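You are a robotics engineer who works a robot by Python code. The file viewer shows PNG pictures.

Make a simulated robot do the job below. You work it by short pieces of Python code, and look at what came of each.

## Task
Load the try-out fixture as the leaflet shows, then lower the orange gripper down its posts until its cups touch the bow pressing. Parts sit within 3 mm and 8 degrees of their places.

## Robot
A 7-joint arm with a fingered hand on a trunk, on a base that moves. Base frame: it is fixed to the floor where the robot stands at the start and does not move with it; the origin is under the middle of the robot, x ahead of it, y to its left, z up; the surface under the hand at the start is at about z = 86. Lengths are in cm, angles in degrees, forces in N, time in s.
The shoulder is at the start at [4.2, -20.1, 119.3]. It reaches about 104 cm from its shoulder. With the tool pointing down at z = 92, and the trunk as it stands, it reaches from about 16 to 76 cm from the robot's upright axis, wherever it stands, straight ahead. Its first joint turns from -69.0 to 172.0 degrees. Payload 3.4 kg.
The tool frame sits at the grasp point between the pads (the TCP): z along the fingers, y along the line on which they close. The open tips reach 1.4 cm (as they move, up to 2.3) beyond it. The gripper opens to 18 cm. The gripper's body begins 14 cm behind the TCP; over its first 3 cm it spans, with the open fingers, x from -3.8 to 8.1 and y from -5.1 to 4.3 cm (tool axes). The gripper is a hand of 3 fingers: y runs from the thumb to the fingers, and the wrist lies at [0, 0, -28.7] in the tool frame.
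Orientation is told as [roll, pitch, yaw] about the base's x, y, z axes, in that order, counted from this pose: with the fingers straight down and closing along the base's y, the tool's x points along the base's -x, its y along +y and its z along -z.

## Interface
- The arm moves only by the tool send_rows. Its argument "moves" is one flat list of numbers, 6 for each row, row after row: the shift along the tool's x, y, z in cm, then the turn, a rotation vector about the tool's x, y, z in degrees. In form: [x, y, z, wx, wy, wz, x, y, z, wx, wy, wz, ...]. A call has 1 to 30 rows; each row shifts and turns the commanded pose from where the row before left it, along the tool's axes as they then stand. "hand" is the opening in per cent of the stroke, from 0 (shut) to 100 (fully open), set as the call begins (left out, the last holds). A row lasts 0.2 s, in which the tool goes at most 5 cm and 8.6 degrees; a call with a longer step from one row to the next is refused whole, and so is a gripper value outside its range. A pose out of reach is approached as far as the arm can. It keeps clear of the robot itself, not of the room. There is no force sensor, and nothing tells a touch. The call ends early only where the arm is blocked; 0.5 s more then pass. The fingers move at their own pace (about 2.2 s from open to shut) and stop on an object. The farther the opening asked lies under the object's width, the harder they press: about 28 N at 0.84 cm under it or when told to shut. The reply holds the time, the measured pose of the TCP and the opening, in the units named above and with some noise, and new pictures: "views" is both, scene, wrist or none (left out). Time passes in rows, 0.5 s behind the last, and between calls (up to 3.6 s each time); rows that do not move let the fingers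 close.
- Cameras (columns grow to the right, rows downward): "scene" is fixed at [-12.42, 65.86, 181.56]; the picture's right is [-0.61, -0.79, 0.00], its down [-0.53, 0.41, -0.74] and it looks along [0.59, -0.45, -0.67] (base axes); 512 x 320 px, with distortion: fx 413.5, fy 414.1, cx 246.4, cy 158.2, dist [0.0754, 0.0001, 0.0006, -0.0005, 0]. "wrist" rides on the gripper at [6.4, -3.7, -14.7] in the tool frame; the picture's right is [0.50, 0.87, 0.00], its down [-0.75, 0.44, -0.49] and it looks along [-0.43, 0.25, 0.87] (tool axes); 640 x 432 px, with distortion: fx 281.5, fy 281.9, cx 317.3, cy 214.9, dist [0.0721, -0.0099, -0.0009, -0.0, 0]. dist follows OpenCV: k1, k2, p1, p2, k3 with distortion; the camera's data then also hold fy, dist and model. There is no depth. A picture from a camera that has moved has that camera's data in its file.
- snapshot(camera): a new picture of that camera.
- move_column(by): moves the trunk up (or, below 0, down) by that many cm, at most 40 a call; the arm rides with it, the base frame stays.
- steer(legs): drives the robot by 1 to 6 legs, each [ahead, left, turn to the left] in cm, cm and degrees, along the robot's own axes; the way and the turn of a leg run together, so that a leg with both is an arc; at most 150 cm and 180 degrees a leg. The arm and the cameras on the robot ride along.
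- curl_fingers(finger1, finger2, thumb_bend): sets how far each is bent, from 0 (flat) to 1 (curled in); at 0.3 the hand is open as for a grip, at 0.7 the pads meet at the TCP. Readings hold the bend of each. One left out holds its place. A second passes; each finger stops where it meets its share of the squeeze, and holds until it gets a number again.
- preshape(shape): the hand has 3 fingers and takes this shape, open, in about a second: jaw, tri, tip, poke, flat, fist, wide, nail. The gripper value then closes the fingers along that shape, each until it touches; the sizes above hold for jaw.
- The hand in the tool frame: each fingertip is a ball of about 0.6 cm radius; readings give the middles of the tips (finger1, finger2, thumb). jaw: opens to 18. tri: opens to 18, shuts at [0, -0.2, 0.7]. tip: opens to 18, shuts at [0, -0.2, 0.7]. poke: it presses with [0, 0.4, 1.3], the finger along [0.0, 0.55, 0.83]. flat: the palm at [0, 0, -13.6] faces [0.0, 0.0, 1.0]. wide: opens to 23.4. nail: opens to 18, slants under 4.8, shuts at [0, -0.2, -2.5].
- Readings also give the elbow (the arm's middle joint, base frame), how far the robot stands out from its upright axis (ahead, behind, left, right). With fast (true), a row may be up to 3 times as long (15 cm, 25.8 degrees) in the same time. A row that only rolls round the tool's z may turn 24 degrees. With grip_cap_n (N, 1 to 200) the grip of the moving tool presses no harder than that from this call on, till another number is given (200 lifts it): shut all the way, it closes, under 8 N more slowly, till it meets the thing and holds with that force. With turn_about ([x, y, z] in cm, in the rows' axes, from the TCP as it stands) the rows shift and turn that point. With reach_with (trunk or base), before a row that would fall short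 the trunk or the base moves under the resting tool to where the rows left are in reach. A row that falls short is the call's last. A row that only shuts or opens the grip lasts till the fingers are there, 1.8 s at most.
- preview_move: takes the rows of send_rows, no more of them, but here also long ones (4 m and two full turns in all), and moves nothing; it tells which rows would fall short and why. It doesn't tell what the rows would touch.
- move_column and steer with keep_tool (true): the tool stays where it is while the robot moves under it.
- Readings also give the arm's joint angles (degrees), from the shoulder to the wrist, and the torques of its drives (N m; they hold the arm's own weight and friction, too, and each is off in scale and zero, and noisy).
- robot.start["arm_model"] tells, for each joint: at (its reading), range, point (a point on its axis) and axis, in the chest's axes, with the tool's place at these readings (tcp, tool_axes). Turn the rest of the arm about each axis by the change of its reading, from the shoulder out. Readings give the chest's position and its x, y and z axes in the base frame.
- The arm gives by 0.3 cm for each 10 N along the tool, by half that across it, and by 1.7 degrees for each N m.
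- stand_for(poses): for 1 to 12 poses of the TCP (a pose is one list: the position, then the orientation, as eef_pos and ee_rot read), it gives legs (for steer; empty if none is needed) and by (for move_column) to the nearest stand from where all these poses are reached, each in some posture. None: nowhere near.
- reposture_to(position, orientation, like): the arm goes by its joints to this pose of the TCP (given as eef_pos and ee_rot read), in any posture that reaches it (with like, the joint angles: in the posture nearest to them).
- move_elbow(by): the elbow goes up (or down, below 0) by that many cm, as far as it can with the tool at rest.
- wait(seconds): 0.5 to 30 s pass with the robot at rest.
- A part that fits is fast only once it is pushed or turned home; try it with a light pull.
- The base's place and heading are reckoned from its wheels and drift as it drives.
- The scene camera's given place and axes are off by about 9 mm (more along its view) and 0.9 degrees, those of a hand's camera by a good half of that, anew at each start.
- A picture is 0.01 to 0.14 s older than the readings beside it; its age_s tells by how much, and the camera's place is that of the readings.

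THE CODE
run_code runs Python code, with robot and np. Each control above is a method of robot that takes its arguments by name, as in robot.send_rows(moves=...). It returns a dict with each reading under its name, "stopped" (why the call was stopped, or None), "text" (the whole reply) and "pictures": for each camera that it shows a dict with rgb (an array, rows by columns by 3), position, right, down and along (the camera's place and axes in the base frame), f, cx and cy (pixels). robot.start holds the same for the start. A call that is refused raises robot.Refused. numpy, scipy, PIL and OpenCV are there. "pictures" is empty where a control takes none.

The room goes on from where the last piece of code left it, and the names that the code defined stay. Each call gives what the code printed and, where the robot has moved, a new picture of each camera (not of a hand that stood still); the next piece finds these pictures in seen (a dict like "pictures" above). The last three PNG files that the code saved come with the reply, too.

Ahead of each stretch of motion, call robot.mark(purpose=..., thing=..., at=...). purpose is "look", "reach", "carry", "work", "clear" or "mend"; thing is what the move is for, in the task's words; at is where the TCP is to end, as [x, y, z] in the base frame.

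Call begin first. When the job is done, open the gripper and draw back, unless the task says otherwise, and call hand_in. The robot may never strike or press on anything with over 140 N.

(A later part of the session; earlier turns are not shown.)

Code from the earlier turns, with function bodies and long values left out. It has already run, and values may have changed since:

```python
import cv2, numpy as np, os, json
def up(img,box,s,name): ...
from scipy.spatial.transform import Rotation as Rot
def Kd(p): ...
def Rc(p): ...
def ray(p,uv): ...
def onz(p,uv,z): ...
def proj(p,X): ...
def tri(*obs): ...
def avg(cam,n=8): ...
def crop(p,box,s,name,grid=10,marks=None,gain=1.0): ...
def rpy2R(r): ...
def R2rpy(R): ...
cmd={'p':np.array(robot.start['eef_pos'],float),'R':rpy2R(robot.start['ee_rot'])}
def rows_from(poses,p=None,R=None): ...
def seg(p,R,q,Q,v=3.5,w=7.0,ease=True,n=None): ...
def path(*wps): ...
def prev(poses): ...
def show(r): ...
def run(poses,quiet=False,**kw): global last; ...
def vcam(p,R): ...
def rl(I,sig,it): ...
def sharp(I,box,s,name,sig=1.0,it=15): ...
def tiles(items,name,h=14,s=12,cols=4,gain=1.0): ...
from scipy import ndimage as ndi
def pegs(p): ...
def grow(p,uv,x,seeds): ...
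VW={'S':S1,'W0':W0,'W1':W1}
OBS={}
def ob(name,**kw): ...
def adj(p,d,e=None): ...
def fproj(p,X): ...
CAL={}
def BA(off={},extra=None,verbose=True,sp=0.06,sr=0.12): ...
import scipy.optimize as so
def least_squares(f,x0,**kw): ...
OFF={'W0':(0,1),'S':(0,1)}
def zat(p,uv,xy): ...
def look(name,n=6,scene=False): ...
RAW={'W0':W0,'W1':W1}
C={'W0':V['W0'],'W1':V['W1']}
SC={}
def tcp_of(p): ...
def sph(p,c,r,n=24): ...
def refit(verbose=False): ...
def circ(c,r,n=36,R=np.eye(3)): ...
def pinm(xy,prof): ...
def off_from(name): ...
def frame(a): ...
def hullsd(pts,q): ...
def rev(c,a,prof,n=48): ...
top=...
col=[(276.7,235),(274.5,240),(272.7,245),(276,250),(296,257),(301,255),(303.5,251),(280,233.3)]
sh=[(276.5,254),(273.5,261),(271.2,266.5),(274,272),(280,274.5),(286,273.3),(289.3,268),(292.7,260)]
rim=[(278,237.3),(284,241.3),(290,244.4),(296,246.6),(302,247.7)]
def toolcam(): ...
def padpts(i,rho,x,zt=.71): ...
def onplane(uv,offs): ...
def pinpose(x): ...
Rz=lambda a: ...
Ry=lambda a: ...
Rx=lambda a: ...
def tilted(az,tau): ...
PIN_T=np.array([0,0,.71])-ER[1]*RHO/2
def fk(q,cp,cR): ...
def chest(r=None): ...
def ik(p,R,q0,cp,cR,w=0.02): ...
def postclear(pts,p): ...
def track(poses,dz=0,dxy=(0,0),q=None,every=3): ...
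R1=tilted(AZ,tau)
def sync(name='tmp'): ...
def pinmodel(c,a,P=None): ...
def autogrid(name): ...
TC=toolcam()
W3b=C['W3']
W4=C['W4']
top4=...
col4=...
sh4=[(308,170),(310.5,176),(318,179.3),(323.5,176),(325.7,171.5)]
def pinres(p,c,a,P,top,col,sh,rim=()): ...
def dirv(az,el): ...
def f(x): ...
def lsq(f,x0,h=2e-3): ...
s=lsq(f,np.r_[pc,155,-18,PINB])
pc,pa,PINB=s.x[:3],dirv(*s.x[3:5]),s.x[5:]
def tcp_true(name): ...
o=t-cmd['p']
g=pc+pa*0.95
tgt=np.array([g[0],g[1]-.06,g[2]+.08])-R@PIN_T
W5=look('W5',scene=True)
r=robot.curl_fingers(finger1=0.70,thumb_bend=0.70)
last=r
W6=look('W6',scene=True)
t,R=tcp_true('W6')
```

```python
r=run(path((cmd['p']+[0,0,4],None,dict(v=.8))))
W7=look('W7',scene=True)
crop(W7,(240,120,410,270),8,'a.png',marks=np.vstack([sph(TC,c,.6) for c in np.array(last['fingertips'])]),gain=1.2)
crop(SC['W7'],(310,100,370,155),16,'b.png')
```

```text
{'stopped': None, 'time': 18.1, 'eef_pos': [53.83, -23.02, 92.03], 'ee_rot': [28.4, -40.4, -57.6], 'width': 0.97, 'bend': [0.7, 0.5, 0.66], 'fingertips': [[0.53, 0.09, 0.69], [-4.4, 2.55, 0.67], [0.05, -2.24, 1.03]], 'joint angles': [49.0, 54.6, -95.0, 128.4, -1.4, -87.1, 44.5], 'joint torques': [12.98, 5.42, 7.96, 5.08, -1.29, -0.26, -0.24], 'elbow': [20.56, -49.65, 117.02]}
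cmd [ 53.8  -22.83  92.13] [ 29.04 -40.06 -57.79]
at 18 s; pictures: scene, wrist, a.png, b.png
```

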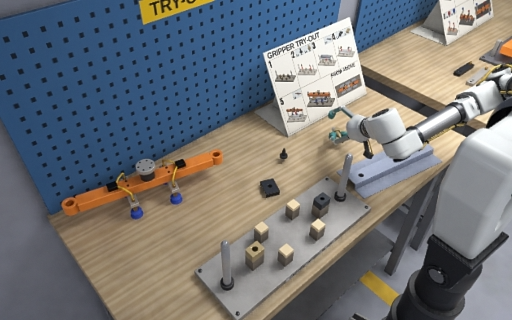

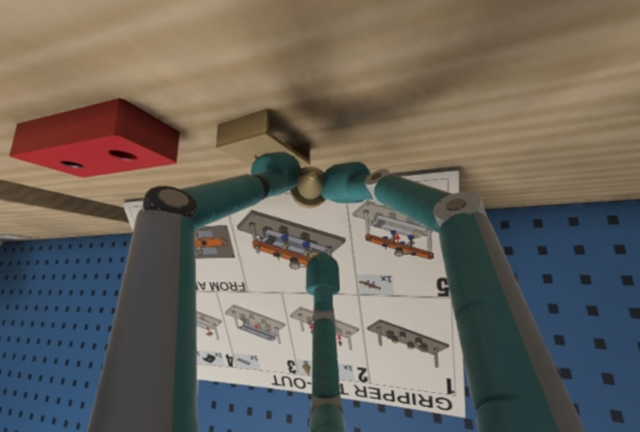

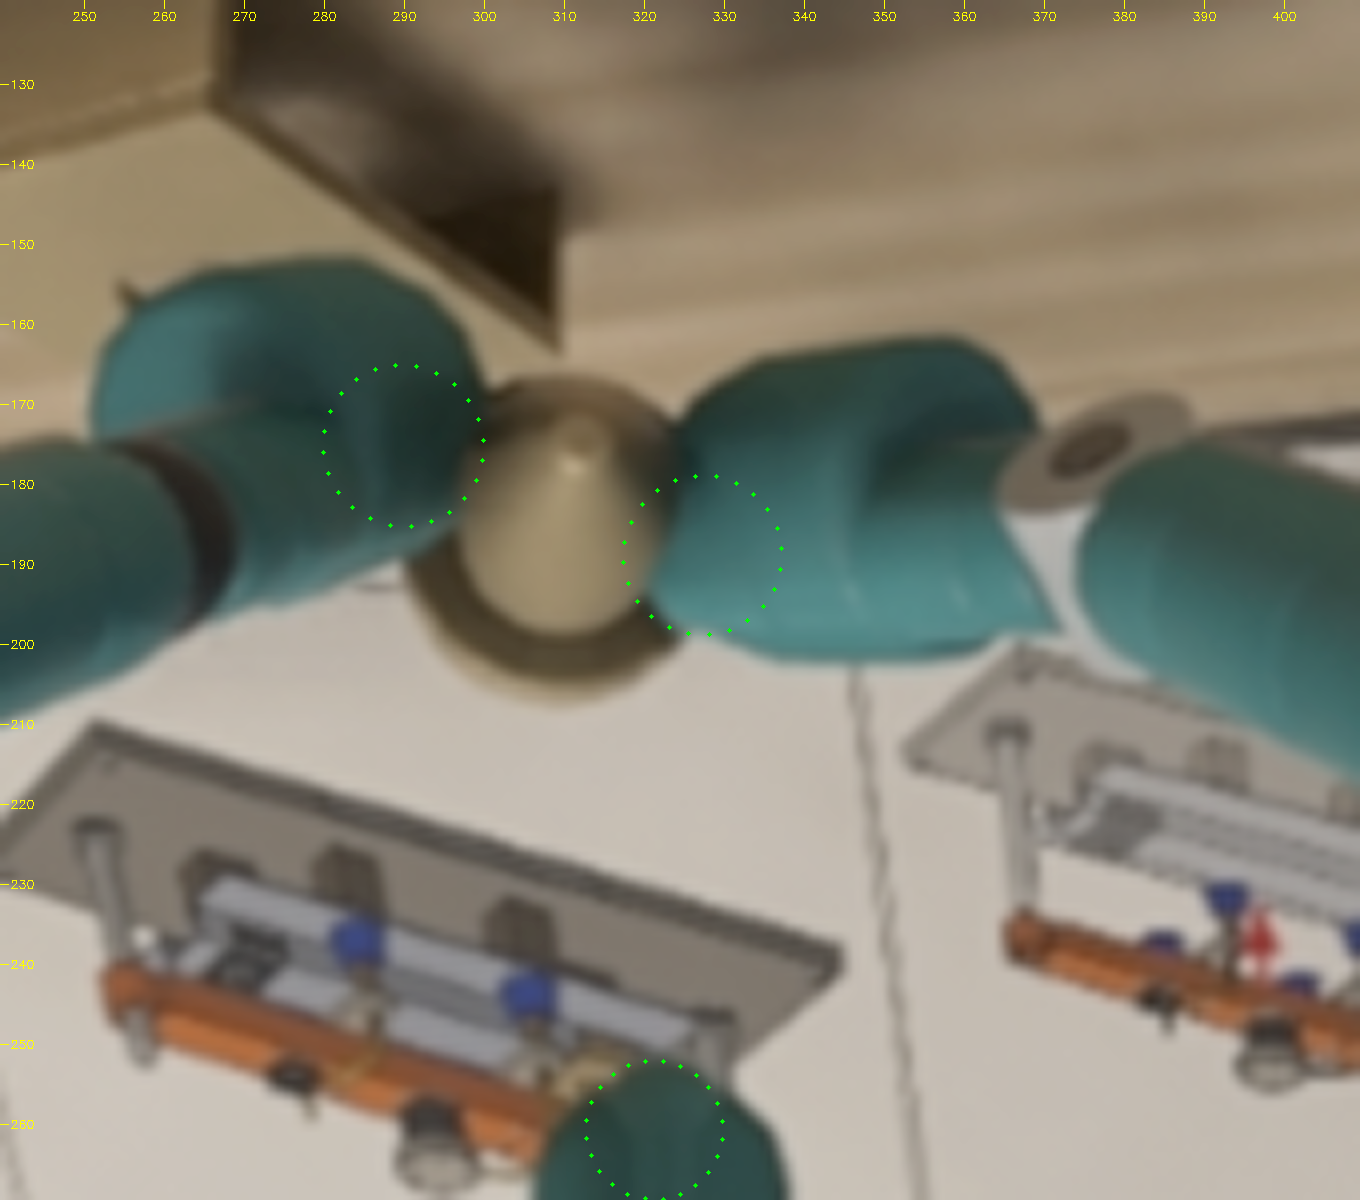

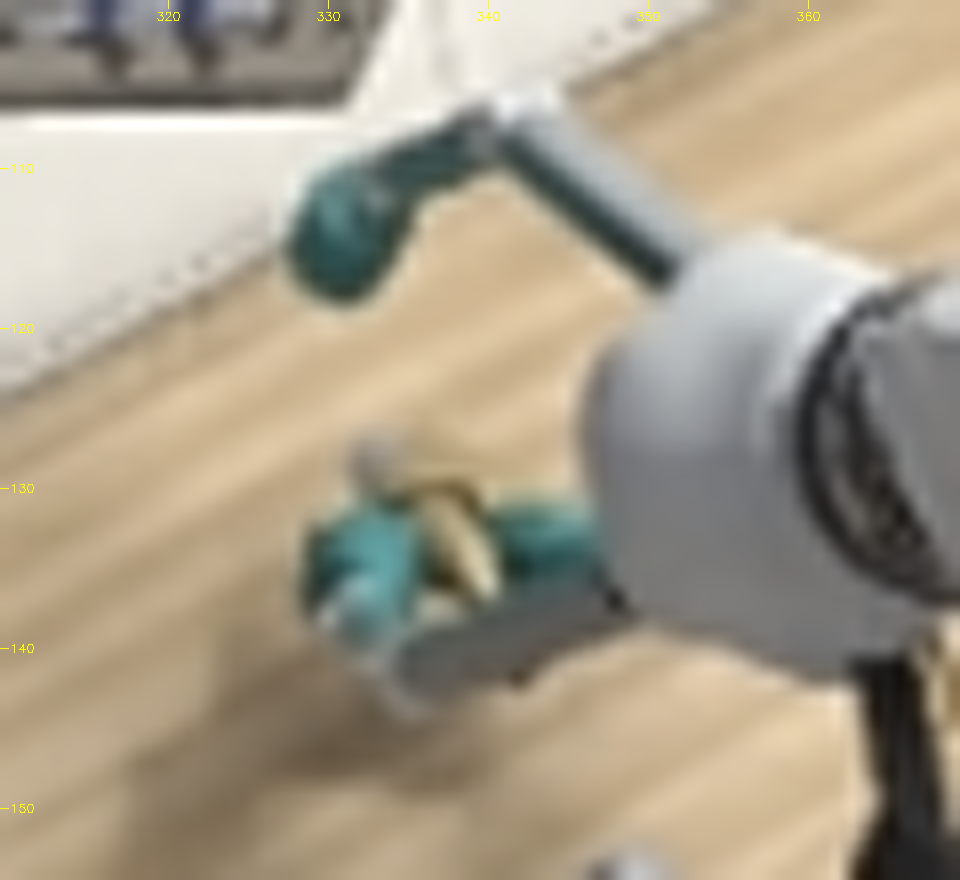

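```python
top7=[(297,186),(300,194),(305,197.7),(310,198.7),(316,197),(320,192.5),(312,170.7)]
col7=[(310,166.3),(302,167.7),(318,168),(290,189),(293,198),(300,204.5),(310,207.5),(318,205.5),(324,200)]
def f(x):
    c,a=x[:3],dirv(*x[3:5])
    return np.r_[pinres(TC,c,a,PINB,top7,col7,[]),fproj(TC,c+a*PINB[2])-[312,174]]
a0=TC['position']-np.array([0.3,-1,1]);a0/=np.linalg.norm(a0)
s=lsq(f,[0,-1,1.7,np.degrees(np.arctan2(a0[1],a0[0])),np.degrees(np.arcsin(a0[2]))]);print(s.x,s.fun)
hc_,ha_=s.x[:3],dirv(*s.x[3:5]); t,R=tcp_true('W7');print('axis base',R@ha_,'beta',np.degrees(np.arccos(-ha_[2])))
for b in np.array(last['fingertips'])[[0,2]]: d=b-hc_; print(d@ha_,np.linalg.norm(d-(d@ha_)*ha_))
crop(SC['W7'],(310,100,370,155),16,'b.png',marks=fproj(SC['W7'],pinmodel(R@hc_+t,R@ha_)))
```

```text
[ -0.17  -0.77   1.52 -23.71 -54.61] [-0.04 -0.1  -0.01  0.09  0.06 -0.4  -3.19  0.64  0.59  0.86  0.23 -0.02 -0.31  0.24  0.4   0.06 -0.34  1.4 ]
axis base [-0.93  0.35  0.12] beta 35.38664302699035
0.843704154861932 1.096359640128751
0.8545391279661504 1.3079053259073914
at 18 s; pictures: b.png
```

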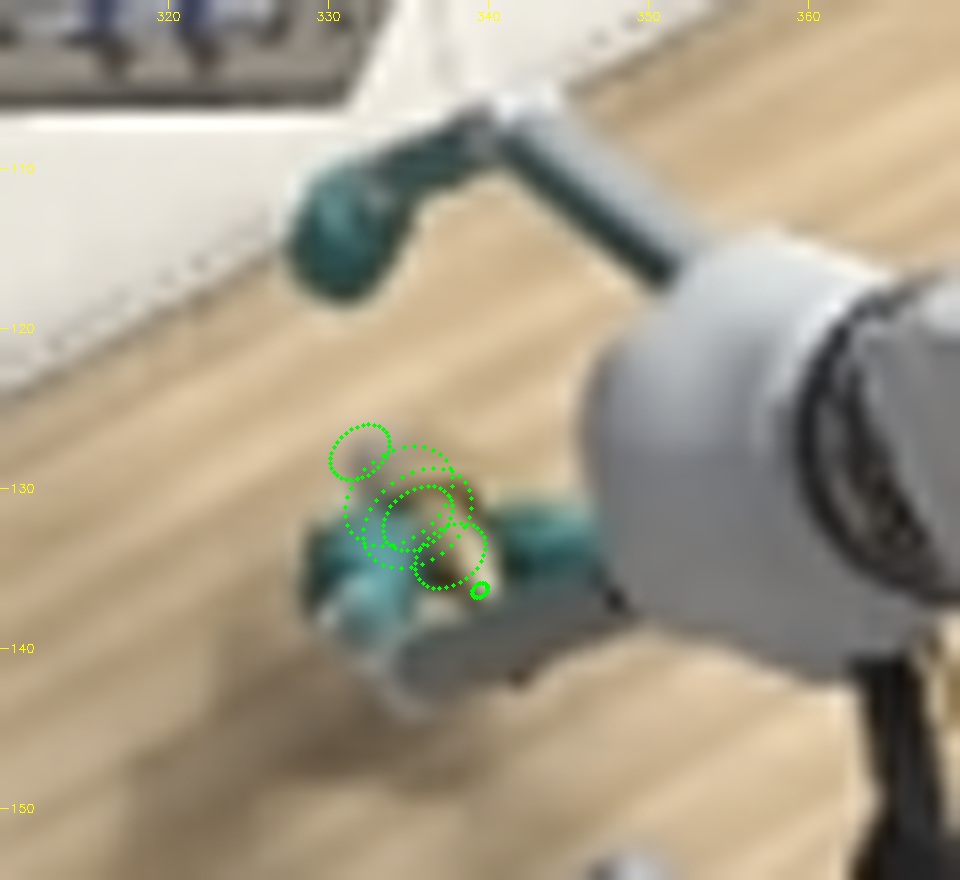

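```python
from scipy.interpolate import CubicSpline, PchipInterpolator
from scipy.spatial.transform import Slerp
def flow(*wps,v=3.2,w=6.0,acc=3,vend=None):
    P=[cmd['p']];Rs=[cmd['R']]
    for q,Q in wps:
        P.append(np.array(q,float)); Rs.append(Rs[-1] if Q is None else (rpy2R(Q) if np.ndim(Q)==1 else Q))
    P=np.array(P);rot=Rot.from_matrix(Rs)
    d=np.maximum(np.linalg.norm(np.diff(P,axis=0),axis=1)/v,np.degrees((rot[:-1].inv()*rot[1:]).magnitude())/w)+1e-6
    s=np.r_[0,np.cumsum(d)];fp=PchipInterpolator(s,P)
    qs=rot.as_quat()
    for i in range(1,len(qs)):
        if qs[i]@qs[i-1]<0: qs[i]*=-1
    fq=PchipInterpolator(s,qs)
    u=np.linspace(0,s[-1],600);PP=fp(u);RR=Rot.from_quat(fq(u))
    ds=np.maximum(np.linalg.norm(np.diff(PP,axis=0),axis=1)/v,np.degrees((RR[:-1].inv()*RR[1:]).magnitude())/w);L=np.r_[0,np.cumsum(ds)]
    n=int(np.ceil(L[-1]+acc*.8));k=np.arange(n)+.5
    sp=np.minimum(1,np.minimum(k/(acc*.7),(n-k)/(acc*1.0)));c=np.cumsum(sp);c=c/c[-1]*L[-1]
    uu=np.interp(c,L,u);return [(fp(x),Rot.from_quat(fq(x)).as_matrix()) for x in uu]
def upright(R,a_tool):
    a=R@a_tool; ax=np.cross(a,[0,0,1.]); return Rot.from_rotvec(ax/np.linalg.norm(ax)*np.arccos(a[2])).as_matrix()@R
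X=CAL['X'];SB=X['brass sock'].copy();print(SB)
R2=upright(tilted(-17,-30),ha_);print(R2rpy(R2))
end_t=hc_-ha_*(PINB[3]+PINB[5])
p2=SB+[0,0,3.0]-R2@end_t;print(p2)
ps=flow(([55,-17,100],tilted(-17,22)),([47,8,104],tilted(-17,-10)),(p2,R2),v=3.2,w=5.5);print(len(ps))
prev(ps);track(ps,every=3)
```

```text
[32.64 28.34 94.25]
[-15.94  32.02 -50.61]
[ 33.87  28.68 101.29]
24
every row is in reach
fingertips at the last pose, as now bent (base frame): [[33.4, 29.2, 100.5], [37.7, 27.7, 97.3], [32.0, 27.2, 100.4]]
0 [ 50.  55. -94. 129.   1. -86.  44.] 0.0 elb [ 21. -50. 117.] wr [ 34. -17. 112.] [12.7, 54.4]
3 [ 60.  52. -85. 131.  32. -91.  36.] 0.0 elb [ 25. -49. 121.] wr [ 40. -16. 122.] [17.5, 56.1]
6 [ 68.  43. -76. 124.  59. -99.  33.] 0.0 elb [ 31. -44. 123.] wr [ 47. -12. 129.] [19.5, 54.5]
9 [  71.   30.  -73.  116.   74. -104.   37.] 0.0 elb [ 35. -37. 123.] wr [ 50.  -4. 132.] [18.9, 47.4]
12 [  72.   19.  -71.  108.   82. -106.   42.] 0.0 elb [ 38. -30. 123.] wr [ 51.   3. 132.] [20.3, 39.9]
15 [  71.    9.  -69.   99.   88. -105.   45.] 0.0 elb [ 39. -24. 122.] wr [ 52.  10. 132.] [22.9, 32.5]
18 [  69.    0.  -69.   91.   92. -103.   47.] 0.0 elb [ 38. -18. 121.] wr [ 52.  16. 129.] [19.0, 24.7]
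21 [ 65.  -7. -69.  85.  94. -99.  47.] 0.0 elb [ 37. -13. 119.] wr [ 50.  21. 126.] [14.9, 17.0]
23 [ 64.  -9. -69.  83.  94. -98.  46.] 0.0 elb [ 36. -11. 118.] wr [ 49.  22. 125.] [14.0, 15.2]
at 18 s; pictures: scene, wrist
```

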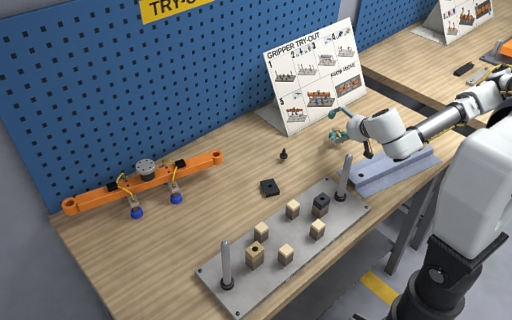

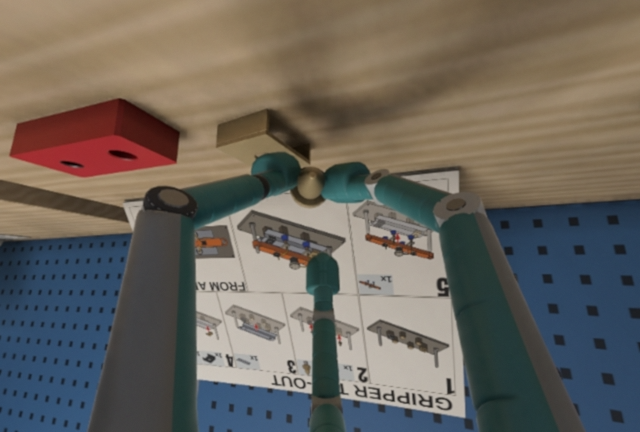

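```python
robot.mark(purpose='carry',thing='brass pin',at=[float(x) for x in p2-[0,0,4.8]])
ps=flow(([55,-17,100],tilted(-17,22)),([45,14,104],tilted(-17,-14)),v=3.2,w=5.5)
r=run(ps)
W8=look('W8',scene=True)
crop(W8,(240,120,410,270),8,'a.png',marks=np.vstack([sph(TC,c,.6) for c in np.array(last['fingertips'])]),gain=1.2)
u=fproj(SC['W8'],cmd['p']);crop(SC['W8'],(u[0]-30,u[1]-25,u[0]+30,u[1]+30),16,'b.png')
```

```text
{'stopped': None, 'time': 22.1, 'eef_pos': [45.06, 13.91, 103.49], 'ee_rot': [-7.4, 12.0, -47.9], 'width': 0.96, 'bend': [0.7, 0.5, 0.66], 'fingertips': [[0.55, 0.03, 0.69], [-4.4, 2.55, 0.67], [0.05, -2.24, 1.03]], 'joint angles': [77.5, 8.0, -76.9, 97.6, 92.3, -99.2, 46.7], 'joint torques': [21.19, -2.58, 11.59, 1.43, -0.49, 0.15, -0.16], 'elbow': [39.94, -22.22, 125.79]}
cmd [ 45.  14. 104.] [ -7.11  12.09 -47.75]
at 22 s; pictures: scene, wrist, a.png, b.png
```

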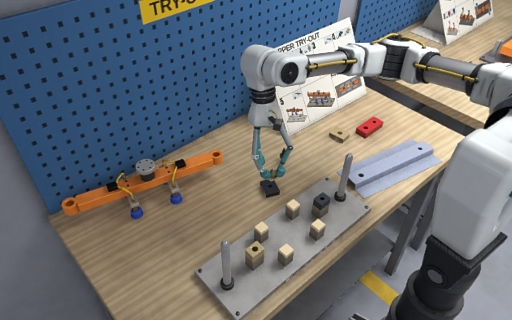

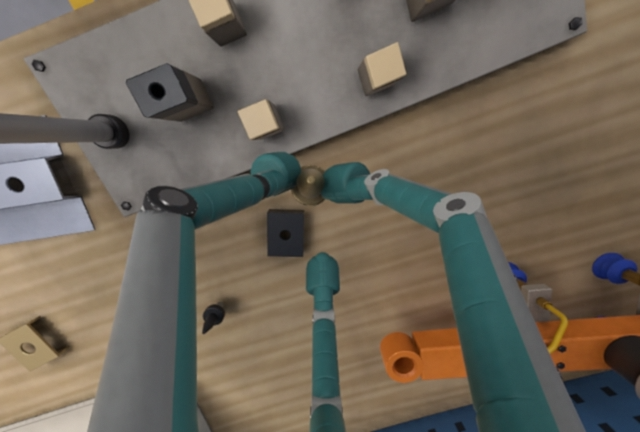

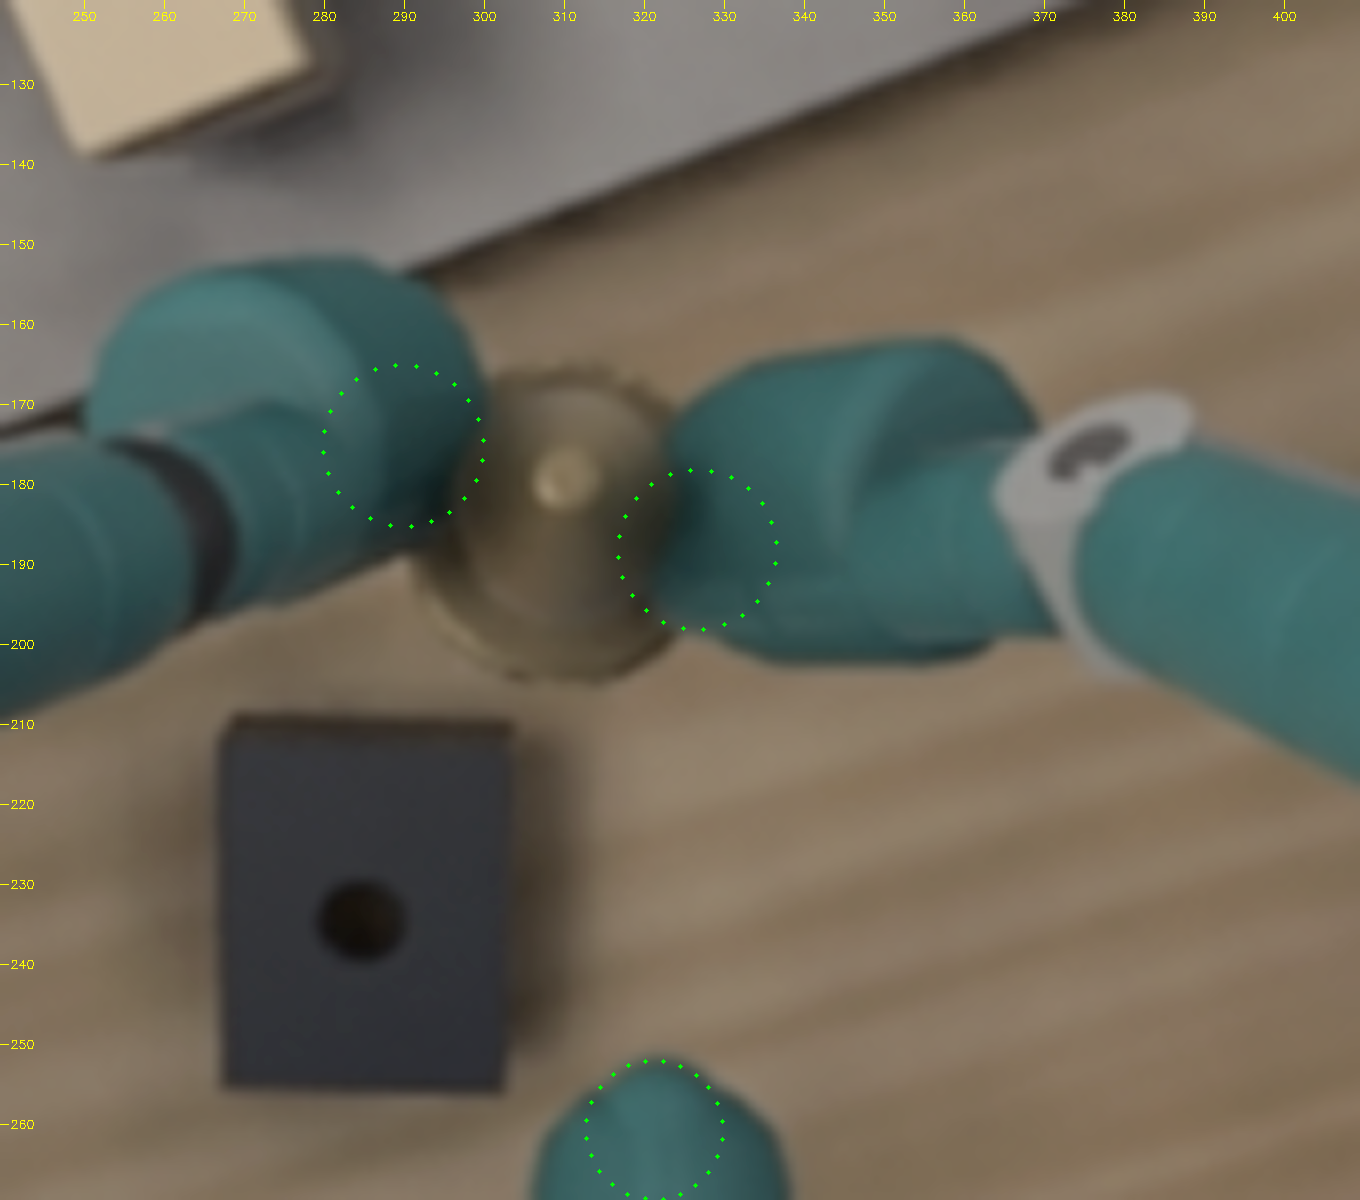

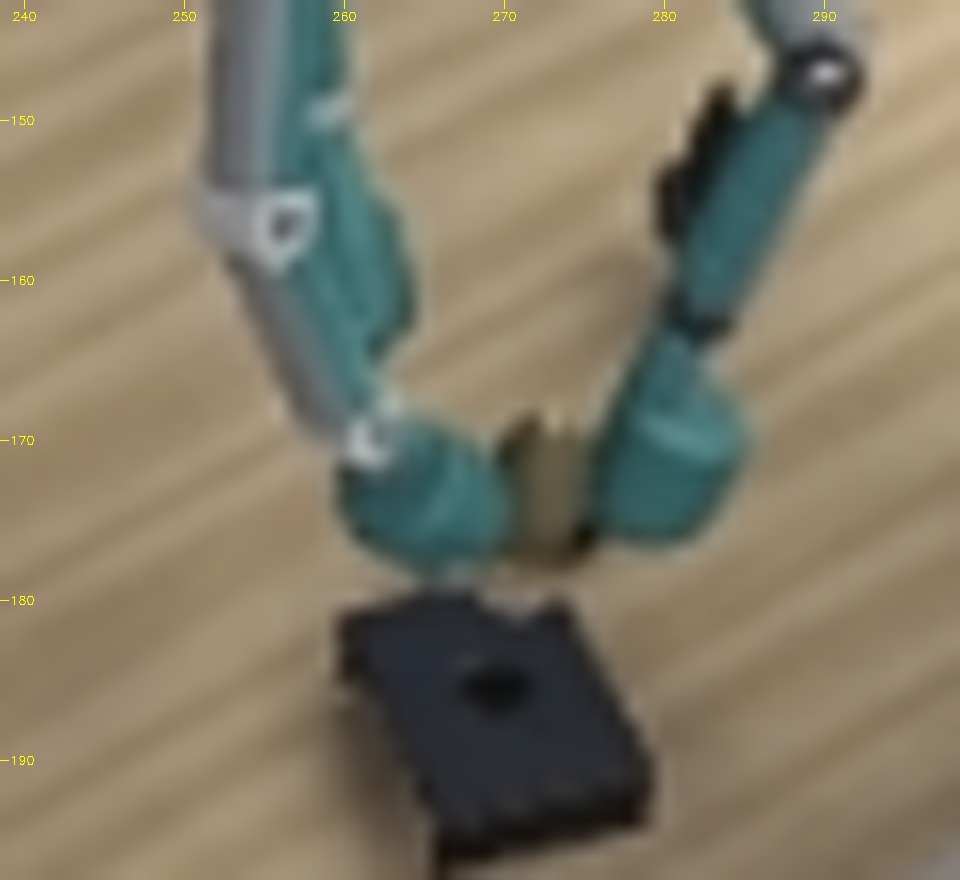

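```python
def blob(p,uv,h=14,frac=.5,ch=None):
    img=p['rgb'].astype(np.float32); G=img.mean(2) if ch is None else img[...,ch]
    s=4;M=np.array([[1/s,0,uv[0]-h],[0,1/s,uv[1]-h]])
    T=cv2.warpAffine(G,M,(2*h*s,2*h*s),flags=cv2.INTER_CUBIC|cv2.WARP_INVERSE_MAP,borderMode=cv2.BORDER_REPLICATE)
    c=h*s;sub=cv2.GaussianBlur(T,(0,0),3)[c-12:c+13,c-12:c+13];iy,ix=np.unravel_index(sub.argmin(),sub.shape);iy+=c-12;ix+=c-12
    lo=sub.min();hi=np.percentile(T,65)
    for it in range(2):
        lab,n=ndi.label(T<lo+frac*(hi-lo));m=ndi.binary_fill_holes(lab==lab[iy,ix])
        ring=ndi.binary_dilation(m,iterations=10)&~ndi.binary_dilation(m,iterations=6)
        if ring.any(): hi=np.median(T[ring])
        lo=np.percentile(T[m],30)
    cs,_=cv2.findContours(m.astype(np.uint8),cv2.RETR_EXTERNAL,cv2.CHAIN_APPROX_NONE);B=max(cs,key=len)[:,0].astype(float)
    return B/s+[uv[0]-h,uv[1]-h]
def holec(p,uv,z,h=14,**kw):
    B=blob(p,uv,h,**kw);Y=onz(p,B,z)[:,:2]
    A=np.c_[2*Y,np.ones(len(Y))];w=np.linalg.lstsq(A,(Y**2).sum(1),rcond=None)[0];r=np.sqrt(w[2]+w[0]**2+w[1]**2)
    c=np.array([w[0],w[1],z]);return c,r,fproj(p,c),np.std(np.linalg.norm(Y-w[:2],axis=1))
X=CAL['X']
for k in['black sock','black cap hole']: print(k,holec(W8,fproj(W8,X[k]),X[k][2],h=16),fproj(W8,X[k]))
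print(holec(W8,(15,184),88.6,h=14))
ks=['plate screw','bow corner','brass cap hole','black sock','black cap hole','screw L near','gr R','black pin tip']
tiles([(W8,fproj(W8,X[k]),k) for k in ks]+[(W8,(38.5,66),'scr R near'),(W8,(575,23.5),'scr L far'),(W8,(15,184),'bow hole'),(W8,(213,314),'black collar')],'a.png',h=16,s=11,gain=1.3)
```

```text
black sock (array([34.71,  3.32, 94.34]), np.float64(0.6182498629176347), array([156.36,  90.61]), np.float64(0.013240453890587246)) [154.83  86.51]
black cap hole (array([51.61,  7.74, 87.78]), np.float64(0.6316400584044649), array([284.61, 234.76]), np.float64(0.01089659203699819)) [284.25 232.57]
(array([ 37.58, -17.17,  88.6 ]), np.float64(0.7936205408555966), array([ 14.76, 184.26]), np.float64(0.021029994869620906))
at 22 s; pictures: a.png
```

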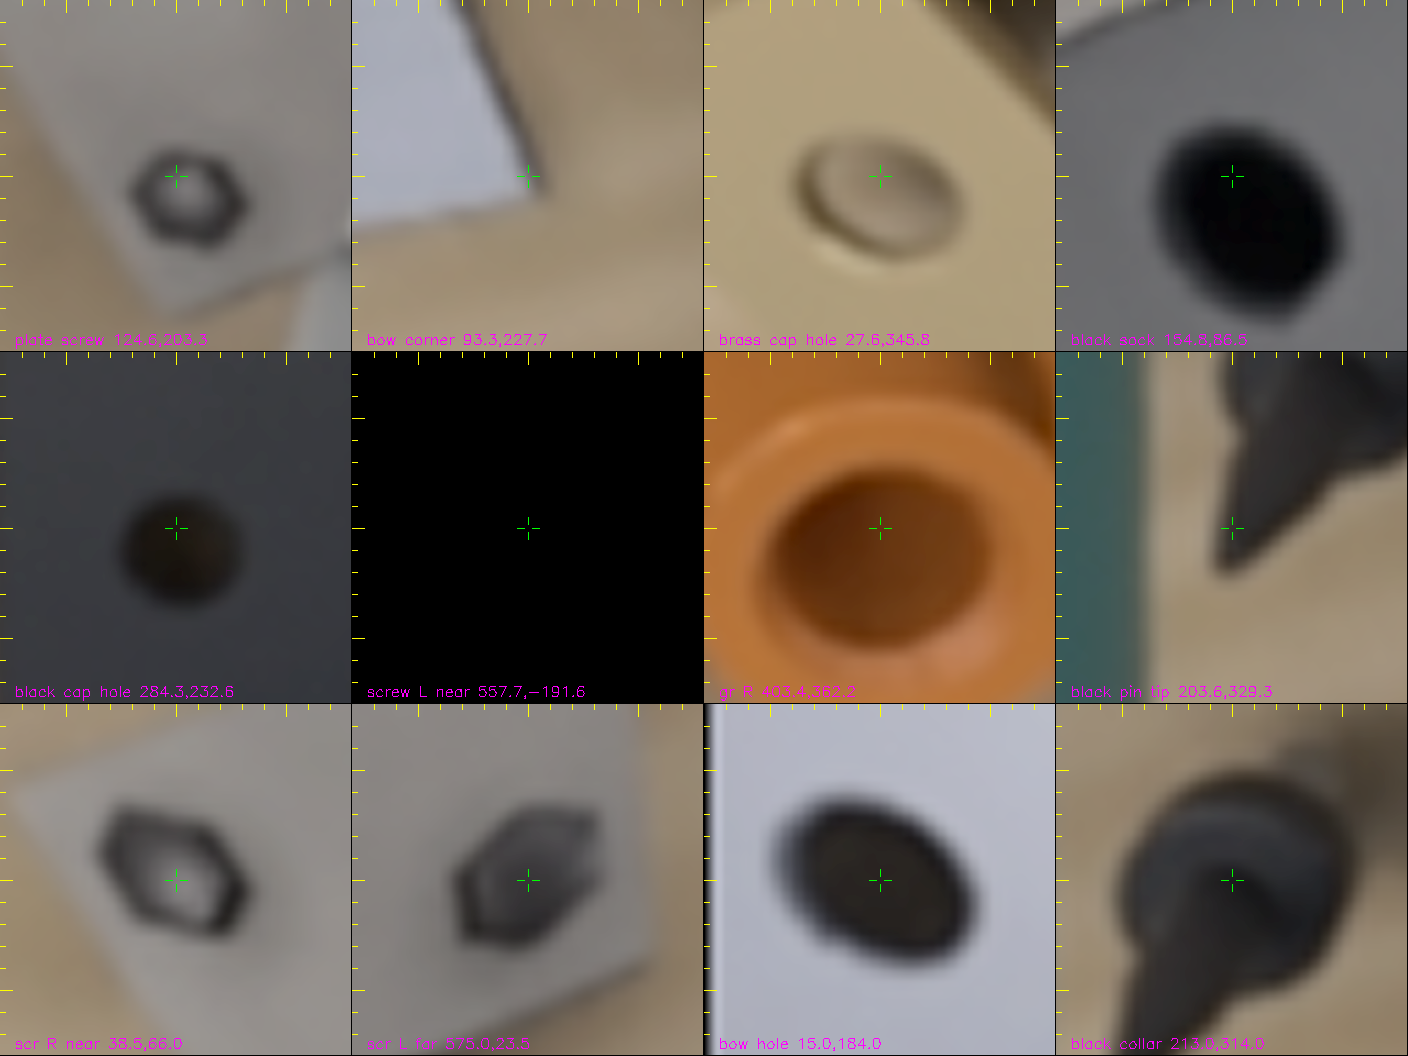

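```python
VW['W8']=RAW['W8']
ob('plate screw',W8=(125.7,205.4));ob('bow corner',W8=(94,229.7));ob('brass cap hole',W8=(27.6,347.8));ob('black sock',W8=(156.36,90.61));ob('black cap hole',W8=(284.6,234.76))
ob('gr R',W8=(403.1,365));ob('black pin tip',W8=(203.3,332.3));ob('black collar',W8=(213.2,314.2))
ob('scr R near',W8=(38.3,65.1),S=(366,206.7));ob('scr L far',W8=(574.8,23.3),S=(199.5,270.2));ob('bow hole L',W8=(14.76,184.26),S=(360.6,174.7))
OBS['bcap c3'].pop('W2');OBS['bcap c3'].pop('W0')
def refit(verbose=False):
    global TC
    CAL.update(BA(OFF,verbose=verbose,sp=.12,sr=.15)); 
    for k in RAW: C[k]=CAL['V'][k] if k in CAL['V'] else adj(RAW[k],CAL['dw'])
    TC=toolcam(); print('cost',CAL['cost'],CAL['dw'])
refit(True)
top8=[(297,186),(300,193.5),(310,197.5),(319,192.5),(311,167.7),(303,170.5),(319,171)]
col8=[(310,165.3),(302,166.7),(318,166.7),(290.3,189),(293,196),(300,202.5),(310,205.3),(318,203.7),(323,200)]
def fitpin(P,top,col,sh,tip,x0):
    def f(x):
        c,a=x[:3],dirv(*x[3:5])
        return np.r_[pinres(TC,c,a,P,top,col,sh),(fproj(TC,c+a*P[2])-tip)*2]
    s=lsq(f,x0);print(s.x,s.fun.round(1));c,a=s.x[:3],dirv(*s.x[3:5])
    print('beta',np.degrees(np.arccos(-a[2])),'balls s,r',[((b-c)@a,np.linalg.norm(np.cross(b-c,a))) for b in np.array(last['fingertips'])]);return c,a
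hc_,ha_=fitpin(PINB,top8,col8,[],(310.3,179.2),[-.17,-.77,1.5,-24,-60])
t,R=tcp_true('W8');S=CAL['V']['S'];s8=adj(SC['W8'],np.zeros(6));s8.update({k:S[k] for k in('position','right','down','along')})
u=fproj(S,cmd['p']);crop(s8,(u[0]-30,u[1]-25,u[0]+30,u[1]+30),16,'b.png',marks=fproj(S,pinmodel(R@hc_+t,R@ha_)))
```

```text
cost 25.790932992919057 ds [ 0.06  0.57 -0.24 -1.39  0.13 -0.02] dw [-0.37 -0.02 -0.18 -0.22  0.24  0.2 ] sd [0.18 0.14 0.14 0.11 0.12 0.11] g [82.47 60.02 88.48  3.6   3.81  3.81]
{'W0': [0.05, -0.02, -0.02, 0.11, 0.01, -0.01], 'W1': [-0.11, -0.04, -0.06, 0.04, 0.04, -0.13], 'W2': [0.03, -0.04, 0.03, -0.05, -0.01, 0.03], 'W3': [0.07, 0.04, 0.03, 0.01, -0.07, 0.02], 'W4': [0.05, 0.02, 0.04, -0.04, 0.01, 0.03], 'W8': [-0.07, 0.03, -0.01, 0.06, 0.05, 0.02]}
brass cap hole [ 56.03 -27.89  87.75] sd [0.14 0.19 0.2 ] {'S': [0.1, 0.1], 'W0': [-0.0, -0.0], 'W2': [0.0, -0.1], 'W3': [-0.0, 0.1], 'W8': [0.0, -0.1]}
black cap hole [51.46  7.65 87.71] sd [0.13 0.18 0.18] {'S': [0.0, -0.0], 'W0': [0.0, 0.1], 'W2': [-0.0, -0.1], 'W8': [-0.0, 0.0]}
plate screw [42.72 -8.12 88.05] sd [0.13 0.18 0.17] {'S': [0.3, 0.1], 'W0': [0.2, -0.0], 'W2': [0.1, 0.0], 'W3': [-0.1, -0.0], 'W8': [-0.0, 0.1]}
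leaf BL [ 66.59 -13.34  86.36] sd [0.15 0.18 0.2 ] {'S': [-0.2, 0.2], 'W0': [0.4, -0.1], 'W1': [-0.1, -0.3], 'W2': [-0.0, 0.2], 'W3': [-0.1, 0.2]}
leaf TL [ 81.64 -13.07 112.51] sd [0.16 0.19 0.16] {'S': [0.1, 0.2], 'W0': [-0.5, 0.2], 'W1': [0.2, -0.4], 'W4': [0.2, 0.0]}
bow corner [ 44.45 -14.42  86.08] sd [0.13 0.18 0.18] {'S': [-0.6, -0.5], 'W0': [-0.1, 0.4], 'W2': [-0.2, -0.4], 'W3': [0.0, -0.1], 'W8': [0.0, 0.1]}
black sock [34.57  3.26 94.26] sd [0.14 0.18 0.19] {'S': [-0.1, 0.0], 'W0': [-0.2, 0.1], 'W8': [-0.0, -0.1]}
brass sock [32.88 28.23 94.2 ] sd [0.17 0.21 0.19] {'S': [-0.2, -0.1], 'W0': [-0.0, -0.1]}
gr R [67.02 16.54 94.56] sd [0.18 0.19 0.21] {'S': [0.2, 0.2], 'W0': [-0.1, 0.1], 'W8': [0.0, 0.0]}
gr L [74.85 58.99 94.55] sd [0.23 0.28 0.21] {'S': [0.2, 0.3], 'W0': [-0.1, 0.3]}
flange [71.1  37.64 99.05] sd [0.2  0.24 0.2 ] {'S': [0.2, 0.3], 'W0': [-0.1, 0.3]}
screw L near [24.82 39.72 87.94] sd [0.2  0.23 0.2 ] {'S': [-0.1, -0.0], 'W0': [-0.0, -0.0]}
leaf TR [ 82.67 -55.47 112.41] sd [0.41 0.33 0.19] {'W1': [-0.0, 0.0], 'S': [-0.1, 0.1]}
bcap c1 [ 58.33 -25.19  87.65] sd [0.15 0.19 0.2 ] {'W0': [-0.2, -0.1], 'W1': [-0.2, -0.1], 'S': [0.3, -0.2], 'W2': [0.2, 0.3], 'W3': [0.2, -0.2]}
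bcap c2 [ 59.2  -29.45  87.75] sd [0.16 0.19 0.22] {'W0': [0.1, 0.2], 'W1': [-0.0, -0.1], 'S': [0.3, -0.2]}
black pin tip [58.68 -4.21 91.54] sd [0.12 0.18 0.17] {'S': [0.2, -0.0], 'W1': [0.2, 0.4], 'W2': [-0.2, 0.0], 'W8': [-0.0, -0.4]}
brass tip [ 49.21 -20.92  91.43] sd [0.14 0.19 0.31] {'W2': [0.0, -0.0], 'W0': [-0.0, 0.0]}
brass collar [ 49.18 -20.89  88.22] sd [0.14 0.19 0.25] {'W2': [0.0, 0.2], 'W0': [0.0, -0.2], 'S': [0.1, 0.2]}
black collar [58.65 -4.21 88.35] sd [0.13 0.18 0.18] {'W2': [0.0, -0.1], 'W0': [0.0, -0.2], 'S': [-0.0, 0.3], 'W8': [0.0, 0.2]}
bcap c3 [ 52.96 -26.33  87.65] sd [0.14 0.19 0.19] {'W3': [-0.1, -0.1], 'W4': [0.1, 0.0]}
bcap c3b [ 53.02 -26.4   85.9 ] sd [0.15 0.19 0.19] {'W3': [0.2, 0.1], 'W4': [-0.2, -0.0]}
scr R near [27.91 -9.11 87.95] sd [0.16 0.23 0.24] {'W8': [-0.0, 0.0], 'S': [-0.1, 0.1]}
scr L far [39.61 40.65 88.03] sd [0.19 0.23 0.21] {'W8': [0.0, 0.0], 'S': [0.1, 0.1]}
bow hole L [ 37.37 -17.54  88.22] sd [0.14 0.29 0.28] {'W8': [-0.0, 0.0], 'S': [-0.1, 0.2]}
cost 25.790932992919057 [-0.37 -0.02 -0.18 -0.22  0.24  0.2 ]
[ -0.09  -0.92   1.42 -25.47 -60.28] [-0.4  0.2 -0.2 -0.8  0.4 -0.5  0.3 -0.2 -0.1  0.2 -0.   0.2 -0.1  0.1  0.4  0.2  0.2 -0.1]
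beta 29.721471720354625 balls s,r [(np.float64(0.7220331560437361), np.float64(1.156987263322101)), (np.float64(-2.013497483199116), np.float64(5.206619701599712)), (np.float64(0.6870002223062437), np.float64(1.1997348965891281))]
at 22 s; pictures: b.png
```

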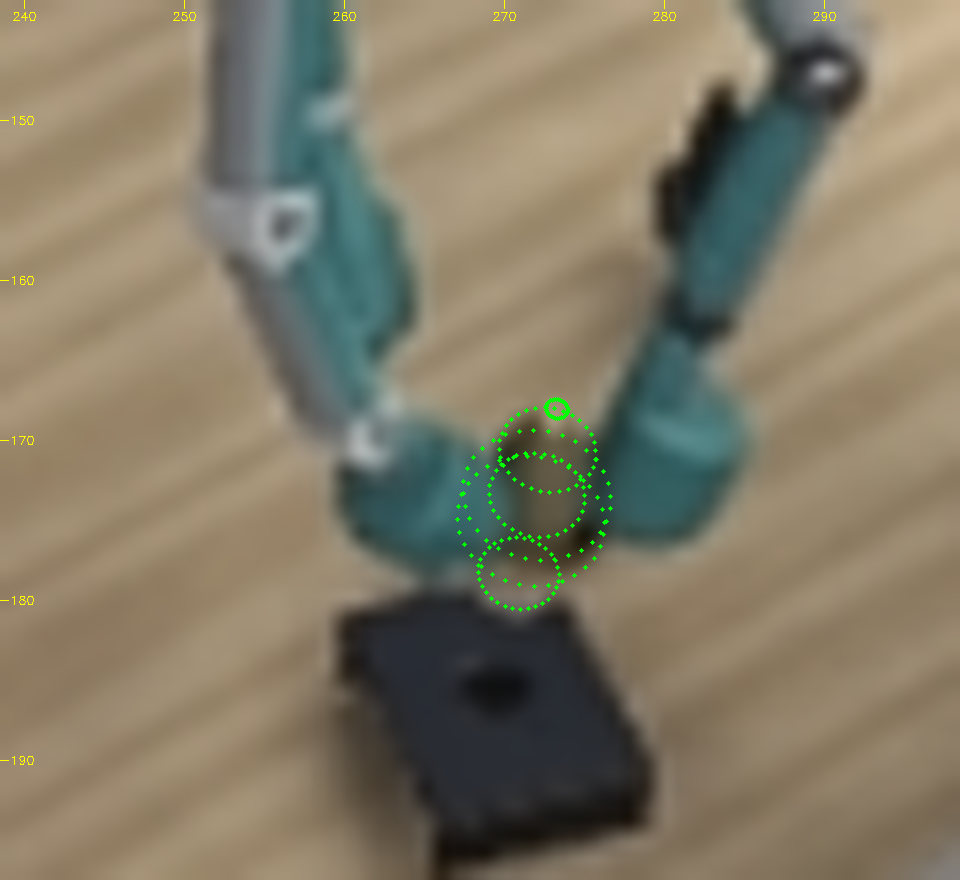

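```python
def resync(name):
    t,R=tcp_of(RAW[name]); cmd['p'],cmd['R']=t.copy(),R.copy()
resync('W8')
X=CAL['X'];SB=X['brass sock'].copy()
R2=upright(tilted(-17,-30),ha_)
end_t=hc_-ha_*(PINB[3]+PINB[5])
p2=SB+[2.8,-.9,2.0]-R2@end_t
r=run(flow((p2,R2),v=2.6,w=5))
W9=look('W9',scene=True);print(tcp_of(RAW['W9'])[0])
crop(W9,(230,80,410,230),8,'a.png',marks=np.vstack([fproj(TC,pinmodel(hc_,ha_)),fproj(W9,circ(SB,.8))]),gain=1.2)
u=fproj(SC['W9'],SB);crop(SC['W9'],(u[0]-35,u[1]-45,u[0]+35,u[1]+20),15,'b.png')
```

```text
{'stopped': None, 'time': 25.1, 'eef_pos': [36.69, 27.67, 100.16], 'ee_rot': [-13.8, 26.2, -49.9], 'width': 0.96, 'bend': [0.7, 0.5, 0.66], 'fingertips': [[0.55, 0.03, 0.69], [-4.4, 2.55, 0.67], [0.05, -2.24, 1.03]], 'joint angles': [70.8, -7.5, -76.8, 82.7, 96.4, -93.1, 45.9], 'joint torques': [20.68, -4.16, 10.24, 3.22, -0.29, 0.28, -0.18], 'elbow': [38.16, -12.22, 122.19]}
cmd [ 36.9   27.8  100.18] [-13.79  26.59 -49.67]
[ 36.85  27.85 100.14]
at 25 s; pictures: scene, wrist, a.png, b.png
```

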